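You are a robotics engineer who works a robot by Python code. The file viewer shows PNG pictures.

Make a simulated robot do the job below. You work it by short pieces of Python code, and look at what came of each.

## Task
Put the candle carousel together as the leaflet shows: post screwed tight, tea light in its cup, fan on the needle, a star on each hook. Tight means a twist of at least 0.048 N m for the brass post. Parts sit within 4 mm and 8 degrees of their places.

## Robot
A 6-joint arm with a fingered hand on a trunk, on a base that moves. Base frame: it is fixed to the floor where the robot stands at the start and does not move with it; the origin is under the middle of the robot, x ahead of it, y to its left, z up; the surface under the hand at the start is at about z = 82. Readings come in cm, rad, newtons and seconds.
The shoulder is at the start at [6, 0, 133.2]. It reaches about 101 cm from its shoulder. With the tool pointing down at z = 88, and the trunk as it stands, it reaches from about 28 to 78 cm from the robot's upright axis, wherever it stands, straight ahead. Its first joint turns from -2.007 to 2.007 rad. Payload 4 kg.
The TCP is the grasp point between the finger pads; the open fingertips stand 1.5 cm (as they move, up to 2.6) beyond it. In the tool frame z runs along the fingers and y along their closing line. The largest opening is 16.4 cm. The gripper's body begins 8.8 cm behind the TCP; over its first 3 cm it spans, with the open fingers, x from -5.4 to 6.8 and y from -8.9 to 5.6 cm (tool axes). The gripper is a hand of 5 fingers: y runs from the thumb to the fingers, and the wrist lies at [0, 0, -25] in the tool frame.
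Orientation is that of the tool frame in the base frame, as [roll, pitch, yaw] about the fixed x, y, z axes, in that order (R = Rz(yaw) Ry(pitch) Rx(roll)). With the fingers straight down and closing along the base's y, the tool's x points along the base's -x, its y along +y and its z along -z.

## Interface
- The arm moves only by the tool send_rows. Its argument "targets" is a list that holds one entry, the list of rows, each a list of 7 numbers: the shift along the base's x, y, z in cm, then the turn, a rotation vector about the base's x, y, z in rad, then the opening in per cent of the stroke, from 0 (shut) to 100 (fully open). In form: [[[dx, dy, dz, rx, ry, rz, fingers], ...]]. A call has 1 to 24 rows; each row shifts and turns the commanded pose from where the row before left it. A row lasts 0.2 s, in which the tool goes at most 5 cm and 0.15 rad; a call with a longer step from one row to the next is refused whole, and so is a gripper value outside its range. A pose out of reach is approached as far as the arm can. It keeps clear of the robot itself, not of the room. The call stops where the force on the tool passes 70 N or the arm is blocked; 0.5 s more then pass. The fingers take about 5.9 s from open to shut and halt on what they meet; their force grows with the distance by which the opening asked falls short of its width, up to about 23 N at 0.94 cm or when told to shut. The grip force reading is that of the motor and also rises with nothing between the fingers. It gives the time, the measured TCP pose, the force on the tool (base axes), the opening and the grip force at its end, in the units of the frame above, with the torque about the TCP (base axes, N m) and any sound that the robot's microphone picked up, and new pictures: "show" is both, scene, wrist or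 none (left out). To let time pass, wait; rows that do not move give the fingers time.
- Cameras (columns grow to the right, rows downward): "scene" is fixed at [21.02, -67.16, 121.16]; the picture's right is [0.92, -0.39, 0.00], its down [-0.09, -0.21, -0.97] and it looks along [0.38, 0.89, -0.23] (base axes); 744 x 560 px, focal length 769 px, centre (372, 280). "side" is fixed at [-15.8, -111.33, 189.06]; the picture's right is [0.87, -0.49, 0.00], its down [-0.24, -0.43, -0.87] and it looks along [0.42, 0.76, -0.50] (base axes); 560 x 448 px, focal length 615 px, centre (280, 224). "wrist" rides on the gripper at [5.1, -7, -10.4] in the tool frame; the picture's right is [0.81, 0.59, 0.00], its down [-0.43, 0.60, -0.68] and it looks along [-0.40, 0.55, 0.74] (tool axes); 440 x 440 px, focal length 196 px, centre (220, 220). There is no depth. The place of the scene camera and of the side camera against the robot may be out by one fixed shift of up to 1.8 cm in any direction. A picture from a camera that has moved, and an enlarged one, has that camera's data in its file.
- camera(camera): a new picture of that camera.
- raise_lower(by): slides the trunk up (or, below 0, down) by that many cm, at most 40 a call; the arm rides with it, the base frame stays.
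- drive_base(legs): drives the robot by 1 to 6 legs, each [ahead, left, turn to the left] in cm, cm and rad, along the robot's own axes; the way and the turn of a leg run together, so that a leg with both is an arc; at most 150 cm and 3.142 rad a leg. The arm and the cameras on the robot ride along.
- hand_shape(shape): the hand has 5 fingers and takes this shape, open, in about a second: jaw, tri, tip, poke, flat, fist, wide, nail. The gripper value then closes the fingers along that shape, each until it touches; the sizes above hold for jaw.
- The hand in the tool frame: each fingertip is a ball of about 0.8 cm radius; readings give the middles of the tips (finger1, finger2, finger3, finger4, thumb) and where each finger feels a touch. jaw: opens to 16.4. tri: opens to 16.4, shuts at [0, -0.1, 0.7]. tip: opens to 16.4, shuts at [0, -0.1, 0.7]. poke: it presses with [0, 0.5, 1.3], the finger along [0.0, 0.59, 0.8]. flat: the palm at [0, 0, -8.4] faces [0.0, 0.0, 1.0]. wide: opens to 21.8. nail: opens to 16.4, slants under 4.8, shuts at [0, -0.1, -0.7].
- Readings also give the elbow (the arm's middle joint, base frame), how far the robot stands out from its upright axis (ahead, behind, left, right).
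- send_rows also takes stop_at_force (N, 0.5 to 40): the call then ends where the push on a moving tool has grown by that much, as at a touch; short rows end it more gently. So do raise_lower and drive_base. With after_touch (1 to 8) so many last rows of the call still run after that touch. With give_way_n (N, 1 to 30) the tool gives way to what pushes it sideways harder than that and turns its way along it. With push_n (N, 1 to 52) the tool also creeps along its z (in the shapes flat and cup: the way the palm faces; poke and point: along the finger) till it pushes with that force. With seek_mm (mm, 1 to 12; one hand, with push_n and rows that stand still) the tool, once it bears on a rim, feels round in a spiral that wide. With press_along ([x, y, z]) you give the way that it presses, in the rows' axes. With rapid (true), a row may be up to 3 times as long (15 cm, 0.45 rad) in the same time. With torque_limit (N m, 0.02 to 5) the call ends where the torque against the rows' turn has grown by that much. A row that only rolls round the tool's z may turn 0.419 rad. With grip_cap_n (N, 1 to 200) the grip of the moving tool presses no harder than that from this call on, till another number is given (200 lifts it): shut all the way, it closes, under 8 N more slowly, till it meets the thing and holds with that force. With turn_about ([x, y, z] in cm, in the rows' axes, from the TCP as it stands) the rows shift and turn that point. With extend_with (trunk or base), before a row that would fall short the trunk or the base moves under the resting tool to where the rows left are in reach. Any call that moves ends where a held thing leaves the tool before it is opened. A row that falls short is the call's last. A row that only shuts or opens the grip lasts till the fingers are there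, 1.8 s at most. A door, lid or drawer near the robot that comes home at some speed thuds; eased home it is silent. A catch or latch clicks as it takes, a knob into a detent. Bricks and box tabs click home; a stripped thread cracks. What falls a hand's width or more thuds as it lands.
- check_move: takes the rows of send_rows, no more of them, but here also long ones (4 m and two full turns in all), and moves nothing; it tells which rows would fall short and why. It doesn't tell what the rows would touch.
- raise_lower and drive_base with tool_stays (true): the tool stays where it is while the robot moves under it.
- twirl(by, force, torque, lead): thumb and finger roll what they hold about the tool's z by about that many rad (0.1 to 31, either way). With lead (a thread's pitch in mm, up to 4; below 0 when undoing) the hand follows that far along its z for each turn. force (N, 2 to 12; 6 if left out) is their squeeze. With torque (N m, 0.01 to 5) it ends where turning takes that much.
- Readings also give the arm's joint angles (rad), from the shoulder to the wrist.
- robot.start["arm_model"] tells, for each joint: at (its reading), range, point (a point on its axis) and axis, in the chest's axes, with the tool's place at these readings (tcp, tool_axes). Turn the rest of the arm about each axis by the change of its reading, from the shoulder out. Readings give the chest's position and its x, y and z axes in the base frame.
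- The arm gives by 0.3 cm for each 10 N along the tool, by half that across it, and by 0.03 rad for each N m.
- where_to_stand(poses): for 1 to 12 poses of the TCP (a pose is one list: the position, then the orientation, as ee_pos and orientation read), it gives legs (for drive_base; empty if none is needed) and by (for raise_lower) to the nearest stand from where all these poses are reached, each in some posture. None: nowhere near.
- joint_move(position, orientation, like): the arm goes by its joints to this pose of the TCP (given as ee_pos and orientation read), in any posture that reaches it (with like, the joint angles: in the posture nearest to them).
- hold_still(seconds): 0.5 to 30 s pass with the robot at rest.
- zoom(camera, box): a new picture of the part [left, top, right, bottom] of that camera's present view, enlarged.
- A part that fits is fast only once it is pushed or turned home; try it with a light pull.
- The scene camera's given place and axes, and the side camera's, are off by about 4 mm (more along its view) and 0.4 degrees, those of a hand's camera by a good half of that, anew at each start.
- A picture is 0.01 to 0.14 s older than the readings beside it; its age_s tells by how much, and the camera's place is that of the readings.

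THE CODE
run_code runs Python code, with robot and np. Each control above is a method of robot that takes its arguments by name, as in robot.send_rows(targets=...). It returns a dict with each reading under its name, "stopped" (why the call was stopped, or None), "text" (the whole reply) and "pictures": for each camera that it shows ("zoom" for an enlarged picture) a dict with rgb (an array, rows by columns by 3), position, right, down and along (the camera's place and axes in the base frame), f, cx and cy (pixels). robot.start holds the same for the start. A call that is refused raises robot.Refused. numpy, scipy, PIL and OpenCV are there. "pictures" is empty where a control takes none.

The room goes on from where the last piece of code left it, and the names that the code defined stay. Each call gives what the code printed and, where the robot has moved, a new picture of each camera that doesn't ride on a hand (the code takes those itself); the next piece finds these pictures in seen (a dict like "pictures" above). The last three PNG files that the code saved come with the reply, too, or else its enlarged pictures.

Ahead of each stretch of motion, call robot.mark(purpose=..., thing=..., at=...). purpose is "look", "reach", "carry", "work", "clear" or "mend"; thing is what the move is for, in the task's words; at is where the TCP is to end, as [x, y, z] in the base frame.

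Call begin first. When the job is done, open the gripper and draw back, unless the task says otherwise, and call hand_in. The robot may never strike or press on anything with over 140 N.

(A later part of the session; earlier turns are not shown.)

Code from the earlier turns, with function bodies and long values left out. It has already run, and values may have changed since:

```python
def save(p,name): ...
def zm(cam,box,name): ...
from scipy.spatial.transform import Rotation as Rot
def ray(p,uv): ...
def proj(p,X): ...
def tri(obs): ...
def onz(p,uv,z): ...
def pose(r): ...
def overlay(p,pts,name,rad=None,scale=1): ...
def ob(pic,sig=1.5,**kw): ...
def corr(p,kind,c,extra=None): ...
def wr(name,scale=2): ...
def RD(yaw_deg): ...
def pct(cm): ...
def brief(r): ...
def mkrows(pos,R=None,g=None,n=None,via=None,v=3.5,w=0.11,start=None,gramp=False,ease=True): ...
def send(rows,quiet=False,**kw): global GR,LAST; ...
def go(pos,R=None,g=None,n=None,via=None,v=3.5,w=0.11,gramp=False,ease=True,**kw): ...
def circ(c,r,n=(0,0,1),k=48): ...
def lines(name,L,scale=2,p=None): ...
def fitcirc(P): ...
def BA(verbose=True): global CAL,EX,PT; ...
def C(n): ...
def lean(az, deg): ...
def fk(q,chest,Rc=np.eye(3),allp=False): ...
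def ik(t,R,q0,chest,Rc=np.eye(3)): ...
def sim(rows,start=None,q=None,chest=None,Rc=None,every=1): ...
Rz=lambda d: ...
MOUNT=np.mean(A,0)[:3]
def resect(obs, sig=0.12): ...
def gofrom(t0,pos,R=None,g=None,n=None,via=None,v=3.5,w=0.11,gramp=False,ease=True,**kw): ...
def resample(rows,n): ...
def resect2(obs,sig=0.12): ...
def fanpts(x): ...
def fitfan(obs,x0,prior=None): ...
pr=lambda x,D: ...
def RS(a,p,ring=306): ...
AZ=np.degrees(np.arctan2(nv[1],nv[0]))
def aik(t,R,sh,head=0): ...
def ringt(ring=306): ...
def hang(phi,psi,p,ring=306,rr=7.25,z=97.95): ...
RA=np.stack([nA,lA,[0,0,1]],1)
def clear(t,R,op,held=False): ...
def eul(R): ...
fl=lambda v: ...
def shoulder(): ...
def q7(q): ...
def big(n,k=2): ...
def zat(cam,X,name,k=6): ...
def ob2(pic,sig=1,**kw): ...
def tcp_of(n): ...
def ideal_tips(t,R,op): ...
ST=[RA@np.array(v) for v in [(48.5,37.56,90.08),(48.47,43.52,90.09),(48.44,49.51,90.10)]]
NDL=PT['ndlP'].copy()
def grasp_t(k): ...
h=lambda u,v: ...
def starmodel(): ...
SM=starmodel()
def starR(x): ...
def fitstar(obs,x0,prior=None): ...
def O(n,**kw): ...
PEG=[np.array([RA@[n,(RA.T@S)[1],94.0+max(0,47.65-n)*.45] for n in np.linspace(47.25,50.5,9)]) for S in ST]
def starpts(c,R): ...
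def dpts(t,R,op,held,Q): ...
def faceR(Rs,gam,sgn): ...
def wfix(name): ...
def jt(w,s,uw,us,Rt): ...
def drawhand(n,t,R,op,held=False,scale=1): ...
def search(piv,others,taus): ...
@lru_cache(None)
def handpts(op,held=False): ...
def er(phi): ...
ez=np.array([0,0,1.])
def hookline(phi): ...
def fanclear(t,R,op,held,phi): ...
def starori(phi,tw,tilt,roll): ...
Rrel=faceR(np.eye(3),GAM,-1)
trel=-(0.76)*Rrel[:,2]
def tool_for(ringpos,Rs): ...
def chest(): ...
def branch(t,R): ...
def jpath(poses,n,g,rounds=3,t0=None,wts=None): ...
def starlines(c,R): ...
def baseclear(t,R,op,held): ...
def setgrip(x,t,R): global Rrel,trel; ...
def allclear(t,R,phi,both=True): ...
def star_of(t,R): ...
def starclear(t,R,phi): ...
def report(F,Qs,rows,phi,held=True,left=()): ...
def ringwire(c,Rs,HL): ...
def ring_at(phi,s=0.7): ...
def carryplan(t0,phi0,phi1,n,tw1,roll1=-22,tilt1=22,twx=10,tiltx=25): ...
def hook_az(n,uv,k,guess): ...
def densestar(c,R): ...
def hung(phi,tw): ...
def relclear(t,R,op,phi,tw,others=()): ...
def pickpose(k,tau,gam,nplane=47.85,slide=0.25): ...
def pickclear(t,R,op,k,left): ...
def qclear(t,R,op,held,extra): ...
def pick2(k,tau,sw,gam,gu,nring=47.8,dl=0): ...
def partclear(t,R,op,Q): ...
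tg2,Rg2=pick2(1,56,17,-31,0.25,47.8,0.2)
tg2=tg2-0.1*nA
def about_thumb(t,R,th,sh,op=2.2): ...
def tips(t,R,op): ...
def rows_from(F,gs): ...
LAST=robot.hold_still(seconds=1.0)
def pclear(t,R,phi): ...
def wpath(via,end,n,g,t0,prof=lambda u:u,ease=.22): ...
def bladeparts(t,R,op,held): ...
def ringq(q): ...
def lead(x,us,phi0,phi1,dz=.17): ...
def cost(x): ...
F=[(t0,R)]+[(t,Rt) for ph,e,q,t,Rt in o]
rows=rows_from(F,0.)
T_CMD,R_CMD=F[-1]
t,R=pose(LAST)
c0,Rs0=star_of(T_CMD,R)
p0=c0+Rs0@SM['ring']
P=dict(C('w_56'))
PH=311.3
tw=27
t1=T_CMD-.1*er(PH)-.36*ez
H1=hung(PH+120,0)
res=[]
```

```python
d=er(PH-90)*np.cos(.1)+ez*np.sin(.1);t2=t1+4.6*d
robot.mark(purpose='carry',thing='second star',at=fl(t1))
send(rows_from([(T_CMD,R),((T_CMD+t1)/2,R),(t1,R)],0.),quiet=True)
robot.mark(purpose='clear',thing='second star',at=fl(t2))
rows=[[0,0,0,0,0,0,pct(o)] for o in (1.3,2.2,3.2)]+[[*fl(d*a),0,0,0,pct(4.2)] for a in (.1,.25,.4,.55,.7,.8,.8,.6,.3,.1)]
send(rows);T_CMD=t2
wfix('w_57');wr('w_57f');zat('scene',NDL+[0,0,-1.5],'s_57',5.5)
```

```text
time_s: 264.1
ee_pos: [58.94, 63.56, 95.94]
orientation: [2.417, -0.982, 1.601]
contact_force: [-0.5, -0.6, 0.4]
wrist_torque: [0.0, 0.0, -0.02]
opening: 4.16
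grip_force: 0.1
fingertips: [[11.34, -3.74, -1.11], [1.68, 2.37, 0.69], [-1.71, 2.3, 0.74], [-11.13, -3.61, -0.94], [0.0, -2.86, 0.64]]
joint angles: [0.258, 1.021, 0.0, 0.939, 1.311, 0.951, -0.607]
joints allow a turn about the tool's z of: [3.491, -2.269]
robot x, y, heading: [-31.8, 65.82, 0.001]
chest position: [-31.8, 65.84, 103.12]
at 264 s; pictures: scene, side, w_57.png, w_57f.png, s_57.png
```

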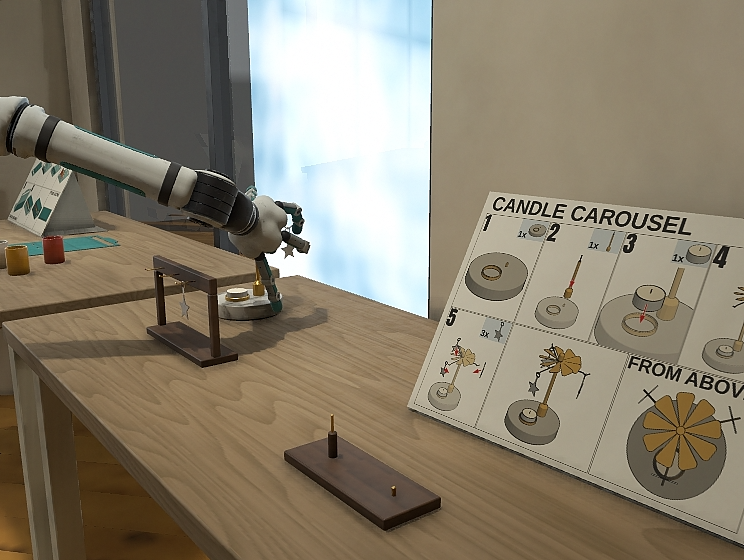

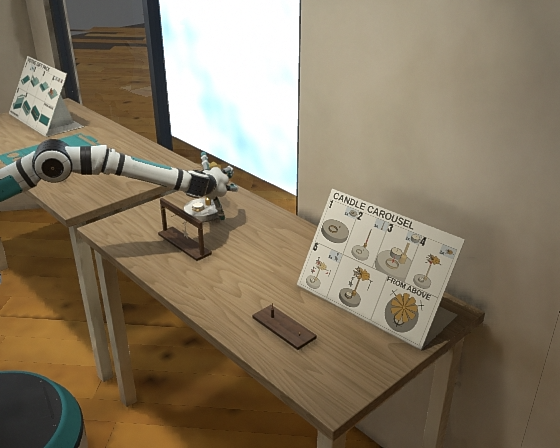

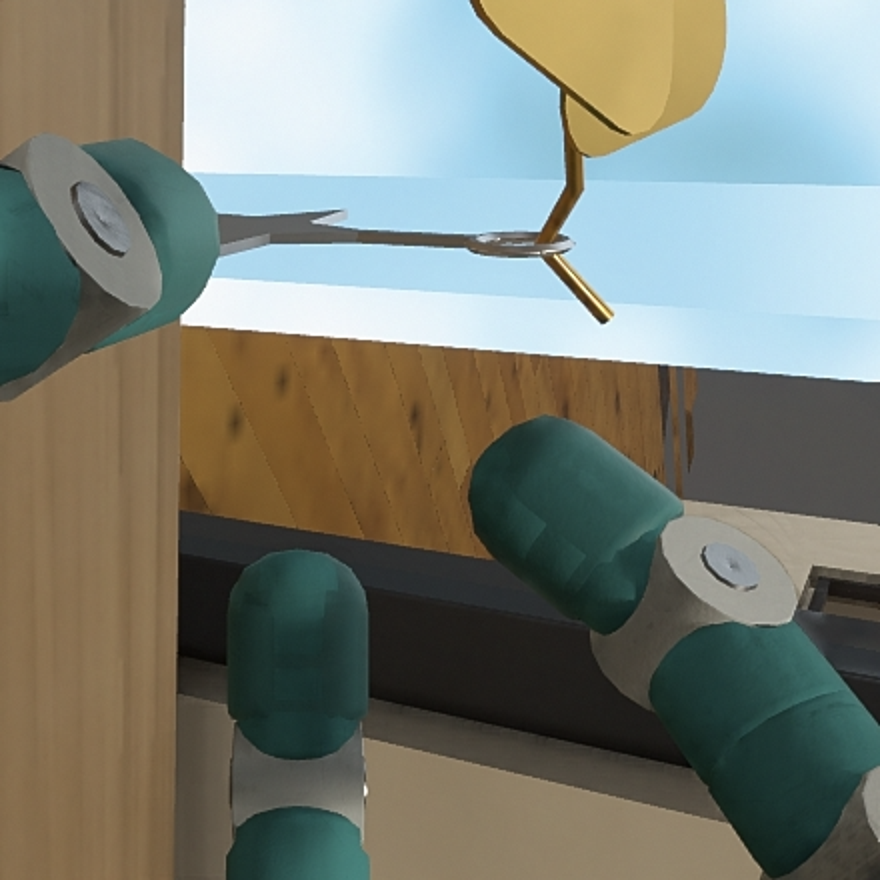

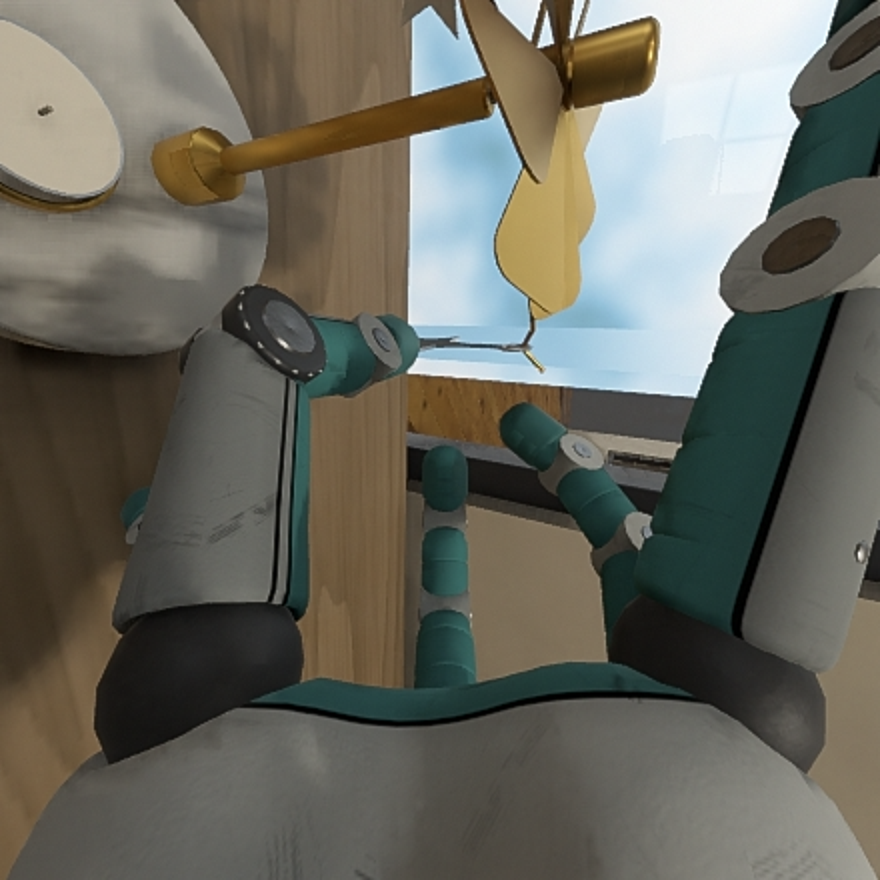

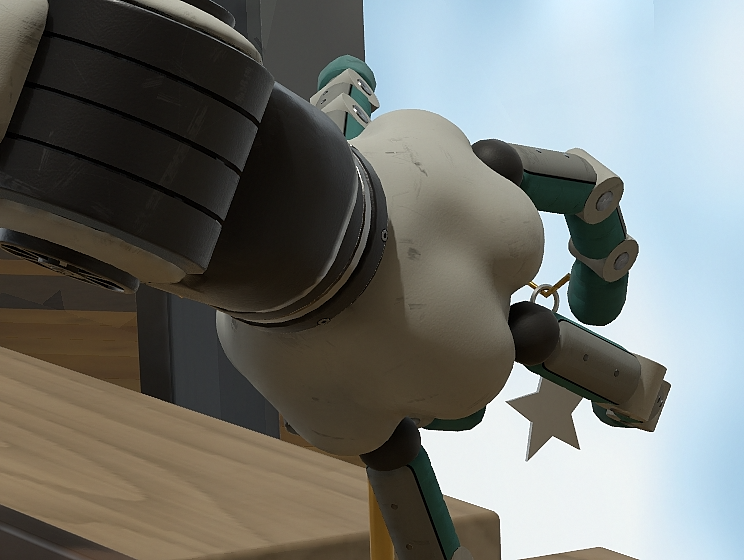

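```python
print(hook_az('s_57',(547,296),'val',310))
dl=(RA.T@ST[0])[1]-(RA.T@ST[1])[1];dn=(RA.T@ST[0])[0]-(RA.T@ST[1])[0]
tb3=(np.array([36.254,54.299,91.312])+tg2)/2+RA@[dn,dl,0]
tg3,Rg3=about_thumb(tb3,Rg2,.19,[.1,-.35,-.08])
print(tips(tg3,Rg3,2.2),branch(tg3,Rg3))
S3=densestar(ST[0],RA)
for o in [(0,0,0),(-.15,.4,.05),(-.5,.75,.2),(-1,.95,.45),(-1.7,1.05,.8),(-2.5,1.1,1.2),(-3.3,1.1,1.7)]:
    t=tg3+RA@o;print(o,np.round(clear(t,Rg3,2.2)[0],2),[round(float(dpts(t,Rg3,2.2,False,p)),2) for p in PEG],np.round(partclear(t,Rg3,2.2,S3),2))
t,Rt=about_thumb(tb3,Rg2,.19*.45,[.075,-.26,-.06]);print(np.round(clear(t,Rt,0,True)[0],2),np.round(clear(t,Rt,2.2)[0],2),[round(float(dpts(t,Rt,2.2,False,p)),2) for p in PEG])
```

```text
[311.874  97.684]
[array([47.87, 36.36, 90.48]), array([46.82, 37.94, 89.31]), array([49.48, 39.52, 91.18])] [0.349 0.411 0.    1.882 0.902 0.284 1.035]
(0, 0, 0) 0.4 [2.16, 0.89, 5.02] [-0.24  0.72  0.19]
(-0.15, 0.4, 0.05) 0.54 [2.0, 0.57, 4.91] [-0.13  0.88  0.22]
(-0.5, 0.75, 0.2) 0.86 [1.83, 0.36, 4.97] [0.13 1.22 0.32]
(-1, 0.95, 0.45) 1.32 [1.8, 0.33, 5.2] [0.65 1.73 0.54]
(-1.7, 1.05, 0.8) 1.96 [1.92, 0.31, 5.49] [1.41 2.44 0.97]
(-2.5, 1.1, 1.2) 2.69 [2.15, 0.67, 5.69] [2.2  3.19 1.64]
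(-3.3, 1.1, 1.7) 3.44 [2.39, 1.31, 6.1] [3.   4.   2.46]
0.99 0.43 [2.06, 0.83, 5.6]
at 264 s; pictures: none, as the robot has not moved
```

```python
for n_ in (-.15,-.4,-.8,-1.3,-1.9,-2.5,-3.3):
    res=[]
    for l_ in np.arange(-.6,1.3,.1):
        for z_ in np.arange(-.6,1.6,.15):
            t=tg3+RA@[n_,l_,z_];a=dpts(t,Rg3,2.2,False,np.vstack(PEG));b=partclear(t,Rg3,2.2,S3)
            res.append((min(a-.15,b[2],.6)-.03*np.hypot(l_,z_),l_,z_,a,*b))
    print(n_,np.round(max(res),2))
```

```text
-0.15 [0.58 0.1  0.75 1.21 0.01 0.87 0.6 ]
-0.4 [ 0.57 -0.    0.9   1.37  0.31  1.16  0.6 ]
-0.8 [0.57 0.4  0.9  1.01 0.58 1.51 0.6 ]
-1.3 [0.57 0.4  0.9  0.96 1.04 2.   0.61]
-1.9 [0.58 0.1  0.75 1.12 1.64 2.6  0.61]
-2.5 [ 0.6  -0.    0.    1.06  2.19  3.19  0.61]
-3.3 [ 0.6  -0.    0.    1.53  2.97  3.99  1.38]
at 264 s; pictures: none, as the robot has not moved
```

```python
PH=311.9;pre3=(tg3+RA@[-3.3,.2,1.7],Rg3);HS=np.vstack([hung(PH,15),hung(PH+120,0)])
def rep2(F,Qs,rows,phi,extra):
    for (a,b),q,w in zip(F[1:],Qs[1:],rows):
        op=round(w[6]*.164,1)
        print(np.round(a,1),np.round(q[3:],2),'fan',np.round(fanclear(a,b,op,False,phi),1),'stars',round(dpts(a,b,op,False,HS),1),'rack',round(clear(a,b,op)[0],1),'base',round(baseclear(a,b,op,False),1),'pegs',round(dpts(a,b,op,False,extra),1),round(np.linalg.norm(w[:3]),1),round(np.linalg.norm(w[3:6]),3))
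n=24;gs=[pct(o) for o in np.interp(np.arange(n),[0,7,12,n],[4.2,4.2,2.2,2.2])]
rows,F,Qs=wpath([T_CMD+5*er(285)+[0,0,.7],RA@[62,42,106],RA@[43,38,106],pre3[0]+RA@[-2.5,0,3]],pre3,n,gs,T_CMD,prof=lambda u:np.interp(u,[0,.08,.16,.85,.95,1],[0,0,.05,.95,1,1]),ease=.2)
rep2(F,Qs,rows,PH,np.vstack(PEG+[S3]))
```

```text
[59.3 63.4 95.9] [ 0.9   1.3   0.95 -0.59] fan [2.7 2.4 1.5] stars 1.2 rack 5.9 base 2.8 pegs 7.3 0.3 0.003
[59.5 62.7 96. ] [ 0.89  1.3   0.95 -0.59] fan [2.9 2.6 2.2] stars 1.0 rack 5.9 base 2.8 pegs 7.4 0.8 0.01
[59.8 61.4 96.2] [ 0.87  1.3   0.95 -0.59] fan [3.2 3.1 3.5] stars 1.4 rack 6.0 base 3.0 pegs 7.6 1.3 0.017
[59.7 59.8 96.9] [ 0.87  1.3   0.95 -0.58] fan [4.2 4.6 4.9] stars 2.9 rack 6.6 base 3.7 pegs 8.3 1.8 0.023
[58.4 58.4 98.4] [ 0.96  1.29  0.93 -0.53] fan [5.1 6.8 6.1] stars 5.1 rack 6.6 base 5.3 pegs 8.3 2.3 0.066
[ 56.8  57.6 100.1] [ 1.07  1.27  0.9  -0.45] fan [5.7 9.1 7.6] stars 7.2 rack 6.8 base 7.1 pegs 8.4 2.5 0.095
[ 55.   56.9 101.7] [ 1.17  1.24  0.85 -0.35] fan [ 6.5 11.1  9.4] stars 9.2 rack 6.5 base 9.0 pegs 8.2 2.5 0.113
[ 53.1  56.1 103.2] [ 1.27  1.22  0.81 -0.24] fan [ 7.8 12.2 11.3] stars 11.3 rack 4.7 base 10.7 pegs 6.4 2.5 0.112
[ 51.   55.3 104.3] [ 1.37  1.19  0.76 -0.13] fan [ 9.6 13.8 12.4] stars 13.6 rack 2.5 base 12.1 pegs 3.9 2.5 0.113
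[ 48.8  54.4 105.1] [ 1.46  1.16  0.72 -0.02] fan [11.6 15.7 13.7] stars 15.9 rack 0.4 base 13.3 pegs 2.0 2.5 0.114
[ 46.6  53.4 105.6] [1.55 1.14 0.68 0.08] fan [13.6 17.8 15.1] stars 18.2 rack 1.0 base 14.2 pegs 2.1 2.5 0.114
[ 44.3  52.3 105.9] [1.63 1.11 0.63 0.19] fan [15.7 19.9 16.7] stars 20.5 rack 2.9 base 14.9 pegs 2.8 2.5 0.114
[ 42.   51.3 106. ] [1.71 1.09 0.59 0.3 ] fan [17.9 22.1 18.5] stars 22.8 rack 5.0 base 15.4 pegs 3.8 2.5 0.114
[ 39.8  50.2 105.9] [1.79 1.06 0.55 0.41] fan [19.9 24.2 20.2] stars 25.0 rack 6.9 base 15.8 pegs 5.3 2.5 0.114
[ 37.5  49.1 105.6] [1.86 1.03 0.5  0.51] fan [21.9 26.3 21.9] stars 27.1 rack 8.5 base 15.9 pegs 6.8 2.5 0.114
[ 35.3  48.2 104.9] [1.93 1.01 0.46 0.62] fan [23.8 28.2 23.5] stars 29.0 rack 8.9 base 15.6 pegs 7.9 2.5 0.114
[ 33.4  47.4 103.4] [1.99 0.98 0.42 0.73] fan [25.3 29.9 24.8] stars 30.3 rack 9.2 base 14.7 pegs 7.8 2.5 0.112
[ 32.5  47.1 101.1] [2.02 0.96 0.37 0.84] fan [25.9 30.4 25. ] stars 30.6 rack 8.0 base 13.0 pegs 6.7 2.5 0.104
[32.3 47.2 98.6] [2.03 0.93 0.34 0.93] fan [25.6 30.2 24.5] stars 30.1 rack 6.6 base 11.1 pegs 5.1 2.5 0.082
[32.4 47.3 96.3] [2.03 0.92 0.32 0.97] fan [25.1 29.8 23.9] stars 29.6 rack 5.6 base 9.2 pegs 3.5 2.4 0.047
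[33.  47.5 94.5] [2.01 0.92 0.31 0.99] fan [24.5 29.2 23.2] stars 28.6 rack 4.9 base 7.7 pegs 2.4 1.8 0.03
[33.7 47.7 93.5] [1.99 0.92 0.31 0.99] fan [23.8 28.5 22.6] stars 27.6 rack 4.1 base 6.8 pegs 1.9 1.3 0.014
[34.2 47.8 92.9] [1.98 0.92 0.31 0.99] fan [23.4 28.  22.2] stars 27.0 rack 3.6 base 6.2 pegs 1.8 0.8 0.008
[34.4 47.8 92.7] [1.97 0.92 0.31 0.99] fan [23.2 27.9 22.1] stars 26.8 rack 3.4 base 6.1 pegs 1.8 0.3 0.003
at 264 s; pictures: none, as the robot has not moved
```

```python
rows,F,Qs=wpath([T_CMD+5*er(275)+[0,0,.7],RA@[63,42,108.5],RA@[45,38,108.3],pre3[0]+RA@[-2.3,0,3]],pre3,n,gs,T_CMD,prof=lambda u:np.interp(u,[0,.08,.16,.85,.95,1],[0,0,.05,.95,1,1]),ease=.2)
rep2(F,Qs,rows,PH,np.vstack(PEG+[S3]))
m=min(clear(a,b,round(w[6]*.164,1))[0] for (a,b),w in zip(F[1:],rows));m2=min(min(dpts(a,b,round(w[6]*.164,1),False,HS),fanclear(a,b,round(w[6]*.164,1),False,PH).min()) for (a,b),w in zip(F[1:],rows));print(m,m2)
if m>2 and m2>1:
    robot.mark(purpose='reach',thing='third star',at=fl(tg3))
    send(rows);T_CMD,R_CMD=pre3
    wfix('w_58');zat('scene',NDL+[0,0,-1.5],'s_58',6.5);zat('side',NDL+[0,0,-1.5],'d_58',10)
```

```text
[59.3 63.4 95.9] [ 0.9   1.3   0.95 -0.59] fan [2.7 2.4 1.5] stars 1.2 rack 5.9 base 2.8 pegs 7.3 0.3 0.003
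[59.3 62.6 96. ] [ 0.9   1.3   0.95 -0.59] fan [2.9 2.6 2.3] stars 1.2 rack 6.0 base 2.9 pegs 7.4 0.8 0.01
[59.4 61.3 96.2] [ 0.89  1.3   0.95 -0.59] fan [3.3 3.3 3.6] stars 1.8 rack 6.1 base 3.1 pegs 7.7 1.4 0.016
[59.1 59.6 97.1] [ 0.91  1.3   0.95 -0.58] fan [4.5 4.9 5.2] stars 3.4 rack 6.7 base 3.9 pegs 8.2 1.9 0.024
[58.  58.4 98.9] [ 0.99  1.29  0.93 -0.53] fan [5.  7.3 6.3] stars 5.5 rack 6.6 base 5.8 pegs 8.3 2.4 0.06
[ 56.7  57.6 100.9] [ 1.08  1.27  0.9  -0.45] fan [5.7 9.8 7.7] stars 7.5 rack 7.5 base 8.0 pegs 9.0 2.6 0.086
[ 55.2  57.  103. ] [ 1.17  1.24  0.85 -0.35] fan [ 6.6 11.   9.5] stars 9.5 rack 7.2 base 10.2 pegs 8.9 2.6 0.104
[ 53.5  56.3 104.9] [ 1.26  1.22  0.81 -0.24] fan [ 8.3 12.2 11.7] stars 11.7 rack 5.7 base 12.3 pegs 7.4 2.6 0.105
[ 51.6  55.4 106.4] [ 1.35  1.19  0.76 -0.13] fan [10.3 14.  13.3] stars 14.2 rack 3.8 base 14.0 pegs 5.4 2.6 0.109
[ 49.4  54.4 107.4] [ 1.44  1.16  0.72 -0.02] fan [12.4 16.1 14.7] stars 16.6 rack 2.6 base 15.4 pegs 4.2 2.6 0.112
[ 47.1  53.4 108.1] [1.53 1.14 0.68 0.08] fan [14.5 18.2 16.2] stars 19.0 rack 3.2 base 16.4 pegs 4.3 2.6 0.114
[ 44.8  52.2 108.4] [1.61 1.11 0.63 0.19] fan [16.6 20.4 17.8] stars 21.3 rack 4.3 base 17.0 pegs 4.9 2.6 0.115
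[ 42.4  51.1 108.4] [1.69 1.09 0.59 0.3 ] fan [18.7 22.6 19.5] stars 23.5 rack 5.9 base 17.5 pegs 5.4 2.6 0.116
[ 40.1  50.  108.1] [1.77 1.06 0.55 0.41] fan [20.6 24.6 21.1] stars 25.6 rack 7.5 base 17.6 pegs 6.4 2.6 0.116
[ 37.8  48.9 107.4] [1.85 1.03 0.5  0.51] fan [22.4 26.6 22.5] stars 27.6 rack 8.9 base 17.4 pegs 7.4 2.6 0.116
[ 35.8  48.1 106.1] [1.91 1.01 0.46 0.62] fan [23.9 28.2 23.7] stars 29.1 rack 9.7 base 16.6 pegs 8.1 2.6 0.115
[ 34.2  47.5 104. ] [1.97 0.98 0.42 0.73] fan [24.8 29.3 24.4] stars 29.8 rack 9.1 base 15.2 pegs 8.0 2.6 0.111
[ 33.5  47.4 101.6] [2.   0.96 0.37 0.84] fan [25.1 29.6 24.3] stars 29.8 rack 7.7 base 13.4 pegs 6.3 2.6 0.103
[33.  47.3 99. ] [2.02 0.93 0.34 0.93] fan [25.  29.6 24. ] stars 29.6 rack 6.2 base 11.4 pegs 5.0 2.6 0.085
[32.8 47.4 96.6] [2.02 0.92 0.32 0.97] fan [24.8 29.5 23.7] stars 29.4 rack 5.3 base 9.4 pegs 3.4 2.4 0.051
[33.1 47.5 94.7] [2.01 0.92 0.31 0.99] fan [24.4 29.1 23.2] stars 28.6 rack 4.8 base 7.9 pegs 2.4 1.9 0.034
[33.8 47.7 93.5] [1.99 0.92 0.31 0.99] fan [23.8 28.5 22.6] stars 27.6 rack 4.1 base 6.8 pegs 1.8 1.4 0.016
[34.2 47.8 92.9] [1.98 0.92 0.31 0.99] fan [23.3 28.  22.2] stars 27.0 rack 3.6 base 6.2 pegs 1.8 0.8 0.008
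[34.4 47.8 92.7] [1.97 0.92 0.31 0.99] fan [23.2 27.9 22.1] stars 26.8 rack 3.4 base 6.1 pegs 1.8 0.3 0.003
2.6385522912036 1.1912494142356382
time_s: 269.2
ee_pos: [34.15, 47.7, 92.61]
orientation: [-2.689, -0.557, -0.744]
contact_force: [0.3, 1.1, -0.3]
wrist_torque: [0.03, 0.0, 0.01]
opening: 2.19
grip_force: 0.1
fingertips: [[11.34, -3.74, -1.11], [1.12, 1.61, 0.69], [-1.12, 1.59, 0.63], [-11.19, -3.73, -1.1], [-0.03, -1.94, 0.61]]
joint angles: [0.389, 0.307, 0.0, 1.986, 0.948, 0.307, 0.955]
joints allow a turn about the tool's z of: [2.094, -4.014]
robot x, y, heading: [-31.8, 65.82, 0.001]
chest position: [-31.82, 65.73, 103.16]
at 269 s; pictures: scene, side, w_58.png, s_58.png, d_58.png
```

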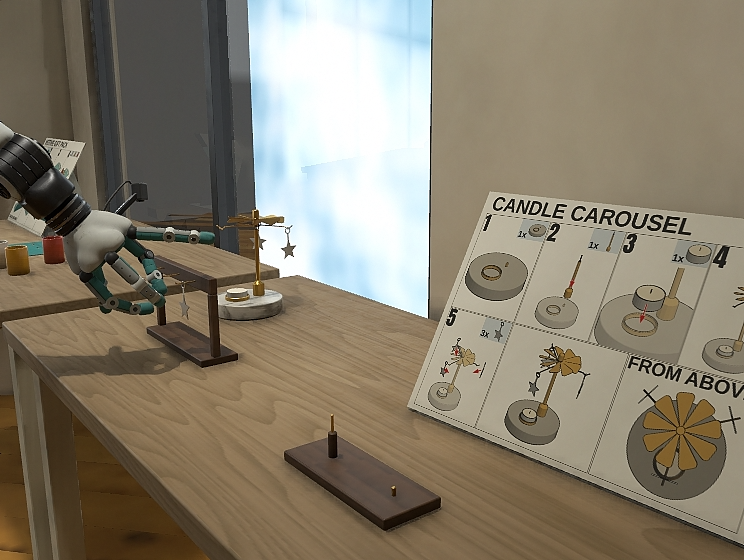

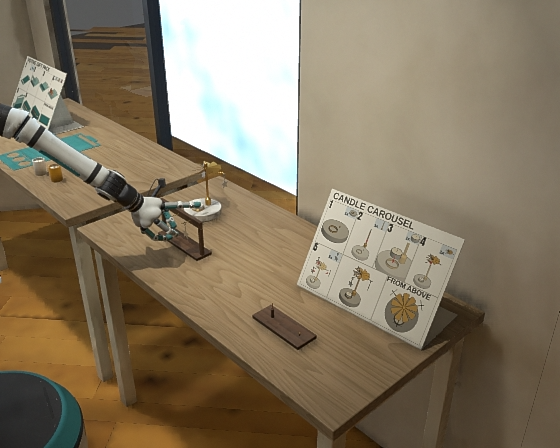

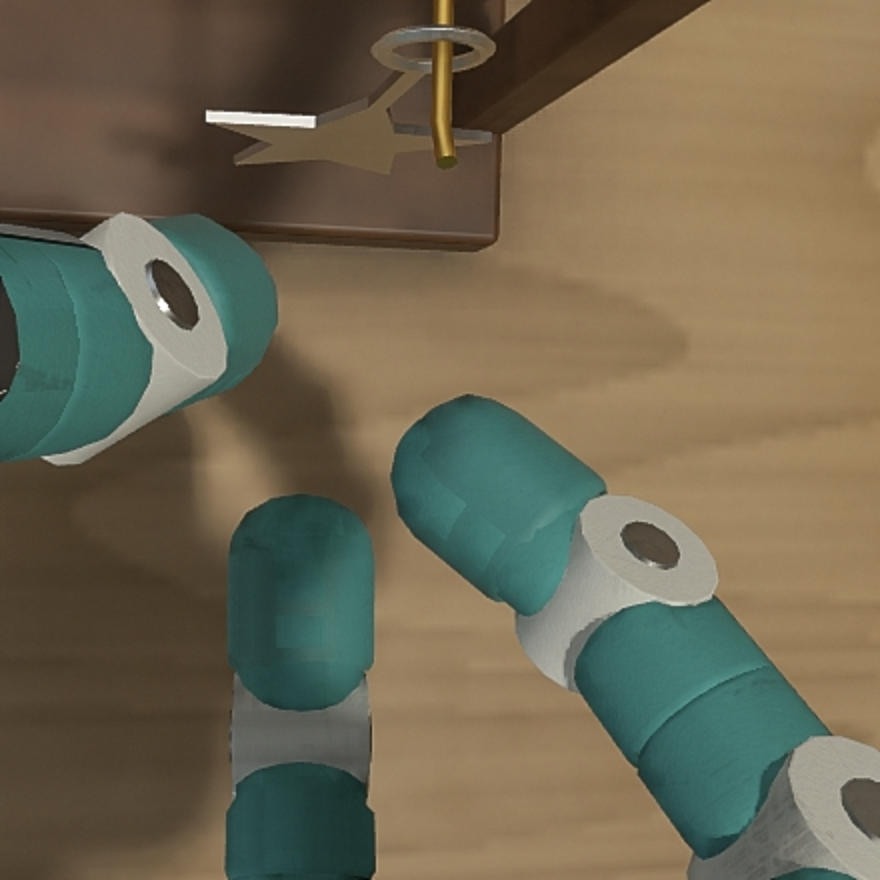

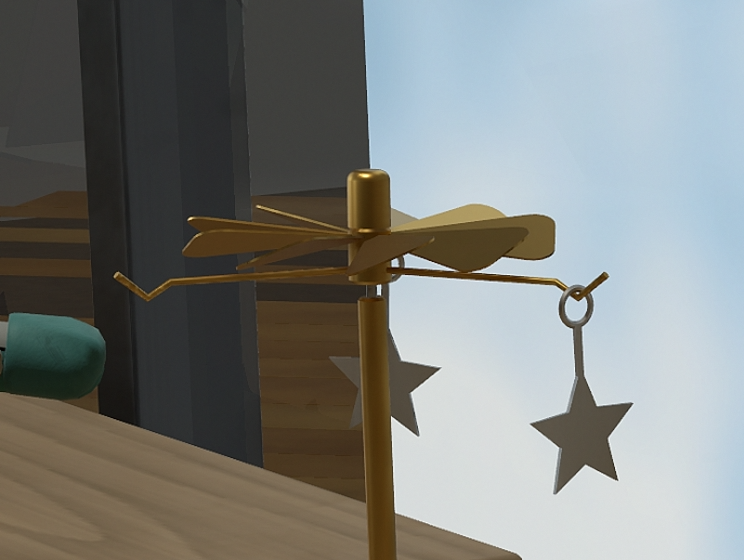

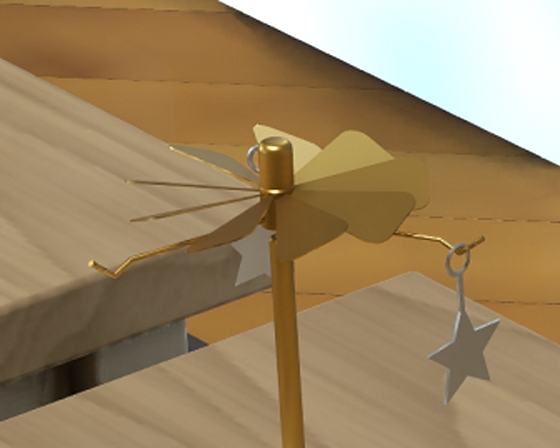

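```python
Sx=lambda k:ST[0]+RA@SM[k]
tt=resect2([('w_58',PT['peg1'],h(447,162)),('w_58',Sx('ring'),h(433,49)),('w_58',Sx('Lm'),h(206,116)),('w_58',Sx('Rm'),h(491,136)),('w_58',Sx('BL'),h(234,164)),('w_58',Sx('BR'),h(389,175))]);print(tt,T_CMD,Rot.from_matrix(pose(LAST)[1]@Rg3.T).as_rotvec())
t47=resect2([('w_47',PT['peg2'],h(471,524)),('w_47',PT['root2'],h(474,133))]);print(RA.T@t47-RA.T@ST[1],RA.T@tg3-RA.T@ST[0])
if np.linalg.norm(tt-T_CMD)<.35:
    gofrom(tt,tg3,Rg3,pct(2.2),n=9,via=[tg3+RA@[-1.2,.2,.9],tg3+RA@[-.1,.1,.75]]);T_CMD=tg3
    wfix('w_59');zat('scene',ST[0]+[0,0,1.5],'s_59',10)
```

```text
resid [-0.005 -0.012 -0.005 -0.01   0.012 -0.017 -0.008  0.016 -0.003  0.008 -0.001  0.008] shift [ 0.044  0.114 -0.024  0.     0.     0.   ]
[34.228 47.761 92.74 ] [34.4   47.828 92.672] [-0.003 -0.003  0.005]
resid [-0.001  0.011 -0.007 -0.018] shift [ 0.058  0.099  0.025  0.    -0.     0.   ]
[-0.668  0.509  0.838] [-0.613  0.749  0.892]
time_s: 271.5
ee_pos: [37.54, 48.49, 90.92]
orientation: [-2.689, -0.557, -0.751]
contact_force: [0.1, -0.4, -0.2]
wrist_torque: [0.01, 0.0, 0.02]
opening: 2.19
grip_force: 0.1
fingertips: [[11.34, -3.74, -1.11], [1.12, 1.61, 0.69], [-1.12, 1.59, 0.63], [-11.19, -3.73, -1.1], [-0.03, -1.94, 0.61]]
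joint angles: [0.349, 0.403, 0.0, 1.892, 0.915, 0.276, 1.023]
joints allow a turn about the tool's z of: [1.92, -4.014]
robot x, y, heading: [-31.8, 65.82, 0.001]
chest position: [-31.81, 65.73, 103.16]
at 272 s; pictures: scene, side, w_59.png, s_59.png
```

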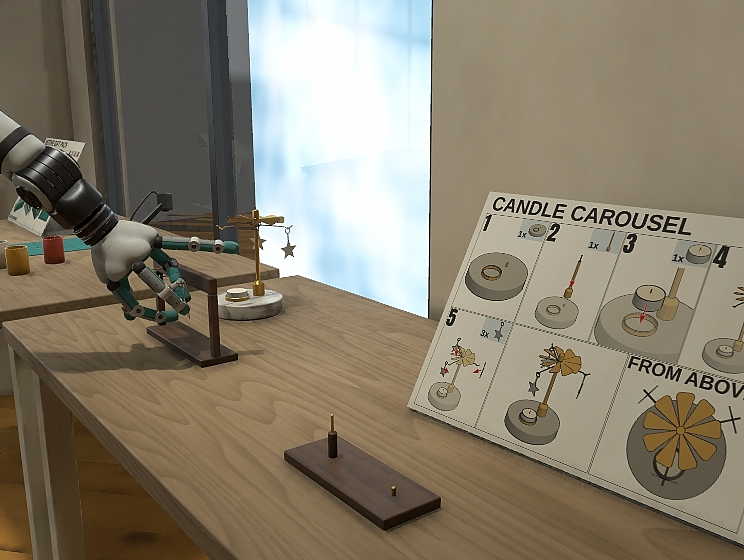

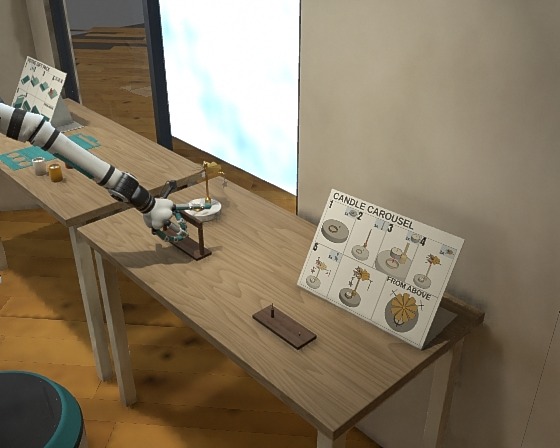

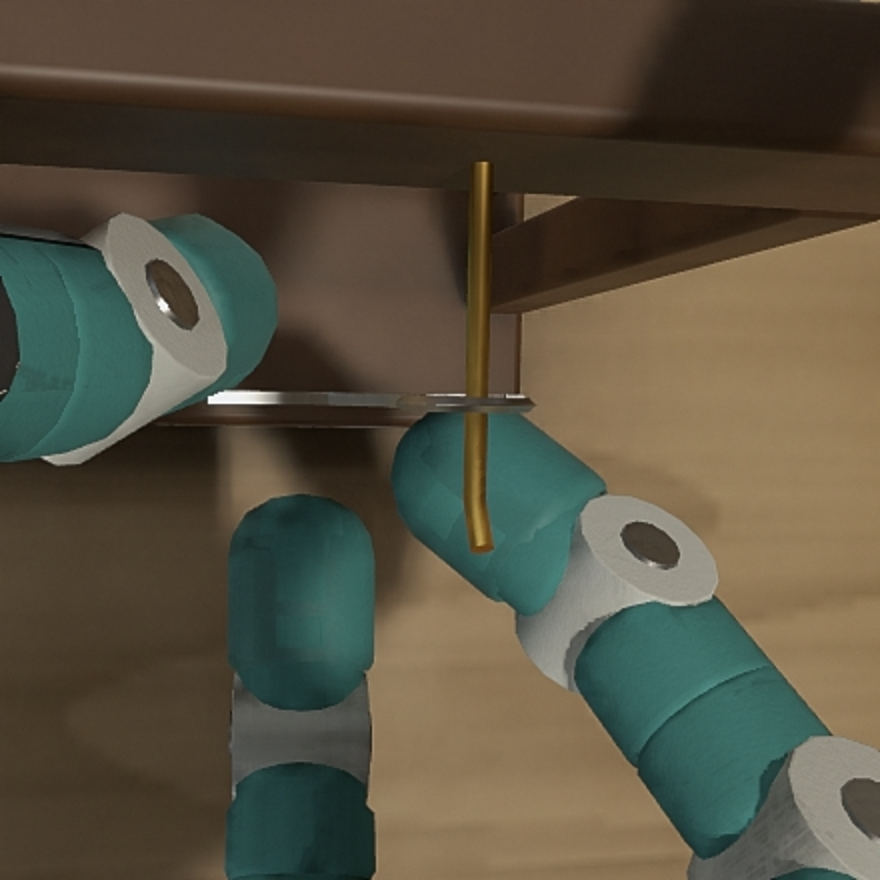

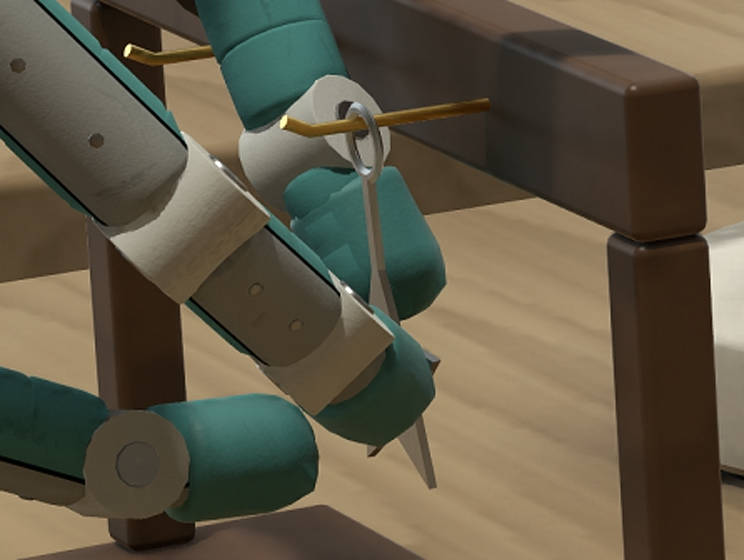

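```python
tt=resect2([('w_59',PT['peg1'],h(482,548)),('w_59',PT['root1'],h(483,163))]);print(tt,tg3)
te=np.array([36.35,54.12,91.05])+RA@[dn+.04,dl,0];Re=about_thumb(tb3,Rg2,.19*.5,[0,0,0])[1]
R=pose(LAST)[1];rv=Rot.from_matrix(Re@Rg3.T).as_rotvec();print(RA.T@(te-tt))
F=[(tt+(te-tt)*u,Rot.from_rotvec(rv*u).as_matrix()@R) for u in (0,.05,.25,.6,.9,1,1,1,1)]
robot.mark(purpose='reach',thing='third star',at=fl(te))
send(rows_from(F,0.),grip_cap_n=5);T_CMD,R_CMD=F[-1]
wfix('w_60');zat('scene',ST[0]+[0,0,1.5],'s_60',10);zat('side',ST[0]+[0,0,1.5],'d_60',12)
```

```text
resid [-0.009 -0.008 -0.002  0.002] shift [ 0.027  0.113 -0.05   0.    -0.     0.   ]
[37.75  48.436 91.064] [37.656 48.402 90.972]
[ 0.031 -0.106 -0.014]
time_s: 273.6
ee_pos: [37.4, 48.34, 91.03]
orientation: [-2.739, -0.534, -0.648]
contact_force: [-0.1, -0.4, -0.1]
mean force: [0.4, 0.34, 0.67]
wrist_torque: [0.0, -0.02, -0.02]
opening: 0.0
grip_force: 5.4
fingertips: [[9.98, -3.18, -0.01], [0.64, 0.58, 0.78], [-0.6, 0.58, 0.91], [-10.06, -3.28, -0.05], [-0.03, -0.8, 0.7]]
touch: [-, -, [-0.33, 0.35, 0.89], -, [0.03, -0.19, 0.61]]
joint angles: [0.361, 0.419, 0.0, 1.848, 0.775, 0.354, 1.084]
joints allow a turn about the tool's z of: [1.92, -4.014]
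robot x, y, heading: [-31.8, 65.82, 0.001]
chest position: [-31.82, 65.74, 103.16]
at 274 s; pictures: scene, side, w_60.png, s_60.png, d_60.png
```

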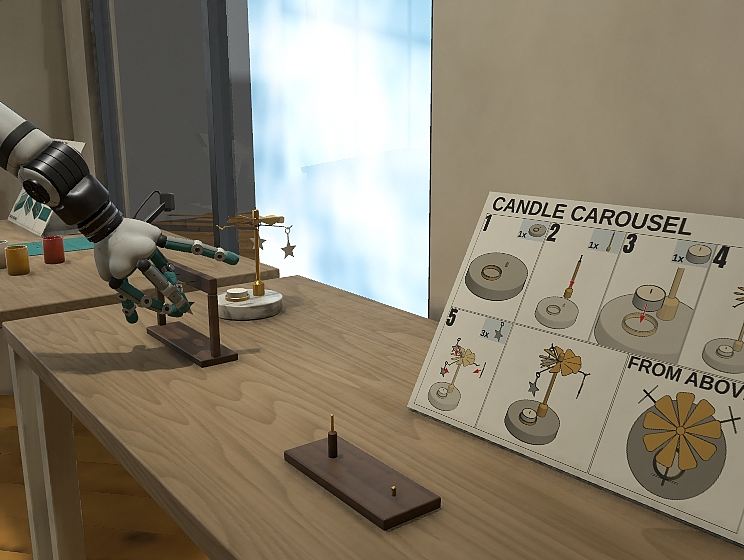

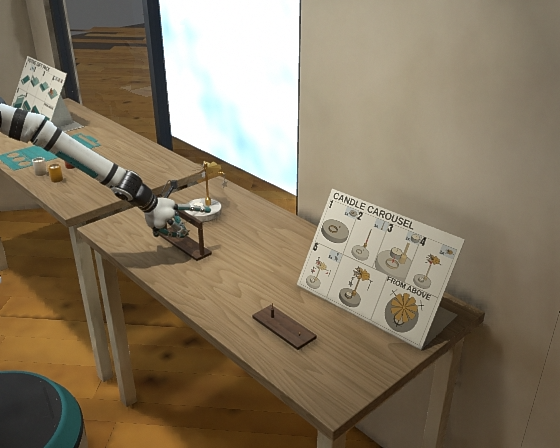

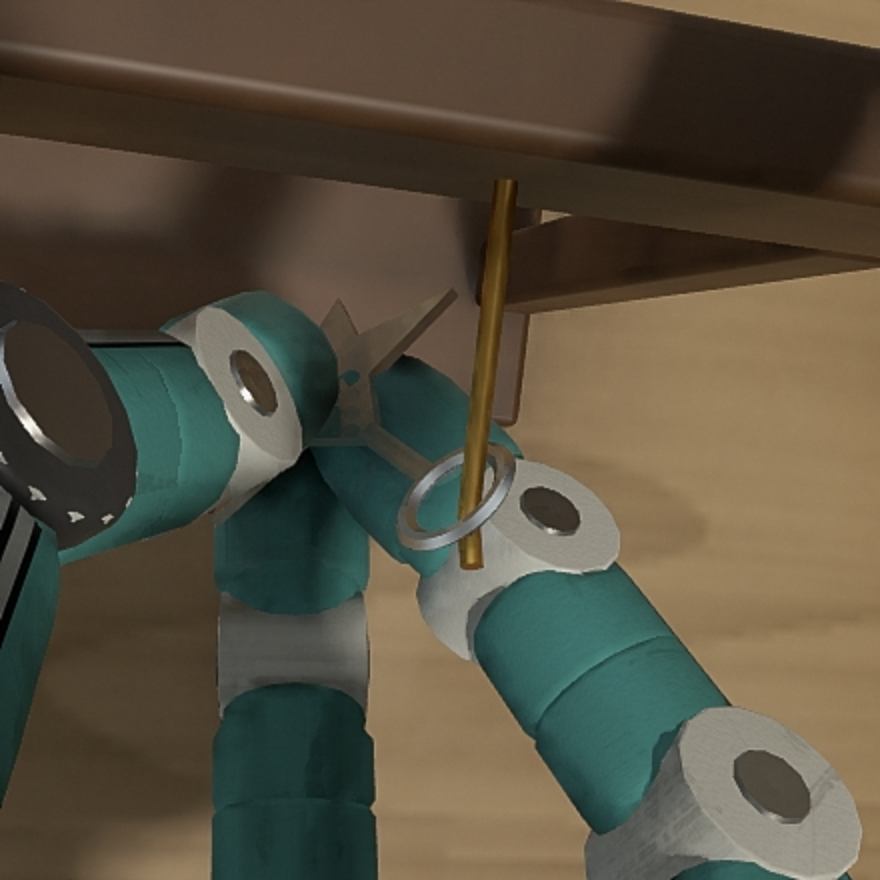

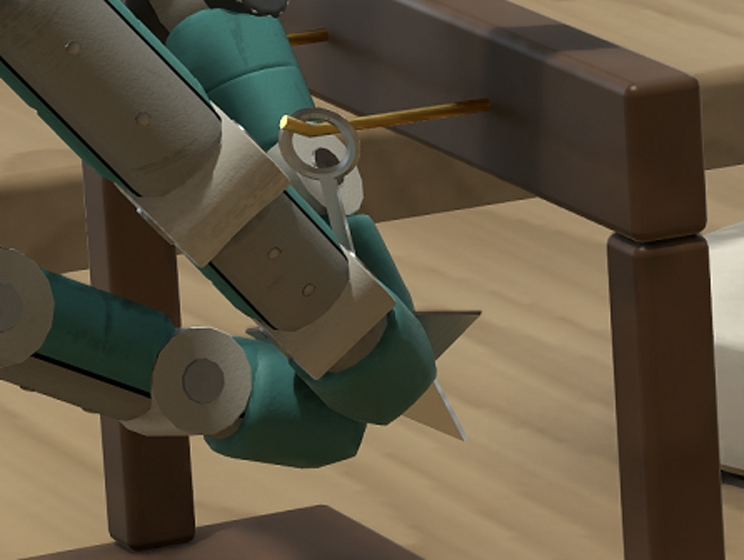

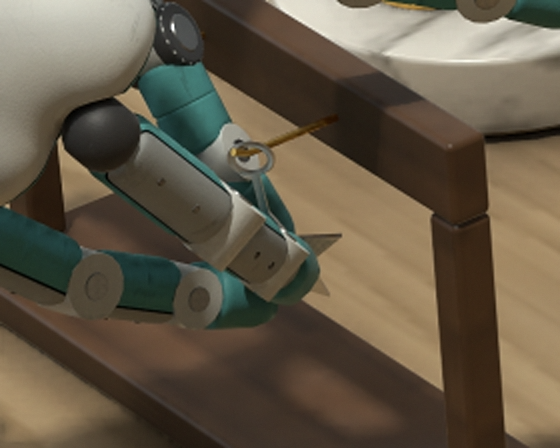

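```python
tt=resect2([('w_60',PT['peg1'],h(471,566)),('w_60',PT['root1'],h(507,180))]);t,R=pose(LAST);print(tt,T_CMD)
xg=fitstar(O('w_60',ring=(457,498),Rm=(455,291),BRm=(340,299),nURm=(371,374))+O('s_60',ring=(319,143),Rm=(481,311),BRm=(465,440),Lm=(246,329))+O('d_60',ring=(251,156),Rm=(342,234),BRm=(330,295)),np.r_[T_CMD+R@[0,0,.8],AZ+55,-20,0])
setgrip(xg,tt,R);Rs=starR(xg);print(Rrel,trel);rc=xg[:3]+Rs@SM['ring'];print('ring',RA.T@rc,ringwire(rc,Rs,PEG[0]))
lines('w_60',starlines(xg[:3],Rs))
for n_ in (47.8,47.65,47.45,47.2,46.9):
    print(n_,np.round(max((ringwire(RA@[n_,l,z],Rs,PEG[0]),l,z) for l in np.arange(37.38,37.72,.02) for z in np.arange(93.8,94.4,.03)),2))
zat('scene',NDL+[0,0,-1.5],'s_61',6.5);zat('scene',hookline(192)[2],'s_61b',20)
```

```text
resid [-0.011 -0.004 -0.004 -0.005] shift [ 0.037  0.151 -0.049  0.    -0.     0.   ]
[37.717 48.357 91.021] [37.805 48.34  91.05 ]
star [ 38.454  48.34   90.293  64.716 -13.741  -5.32 ] max resid 0.044
[[-0.051 -0.995  0.091]
 [-0.889  0.003 -0.459]
 [ 0.456 -0.104 -0.884]] [-0.118  0.598  0.837]
ring [47.851 37.605 93.795] 0.07523615494097344
47.8 [ 0.16 37.56 94.07]
47.65 [ 0.15 37.54 94.13]
47.45 [ 0.2 37.5 94.1]
47.2 [ 0.33 37.38 94.04]
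46.9 [ 0.38 37.38 94.01]
at 274 s; pictures: w_60_o.png, s_61.png, s_61b.png
```

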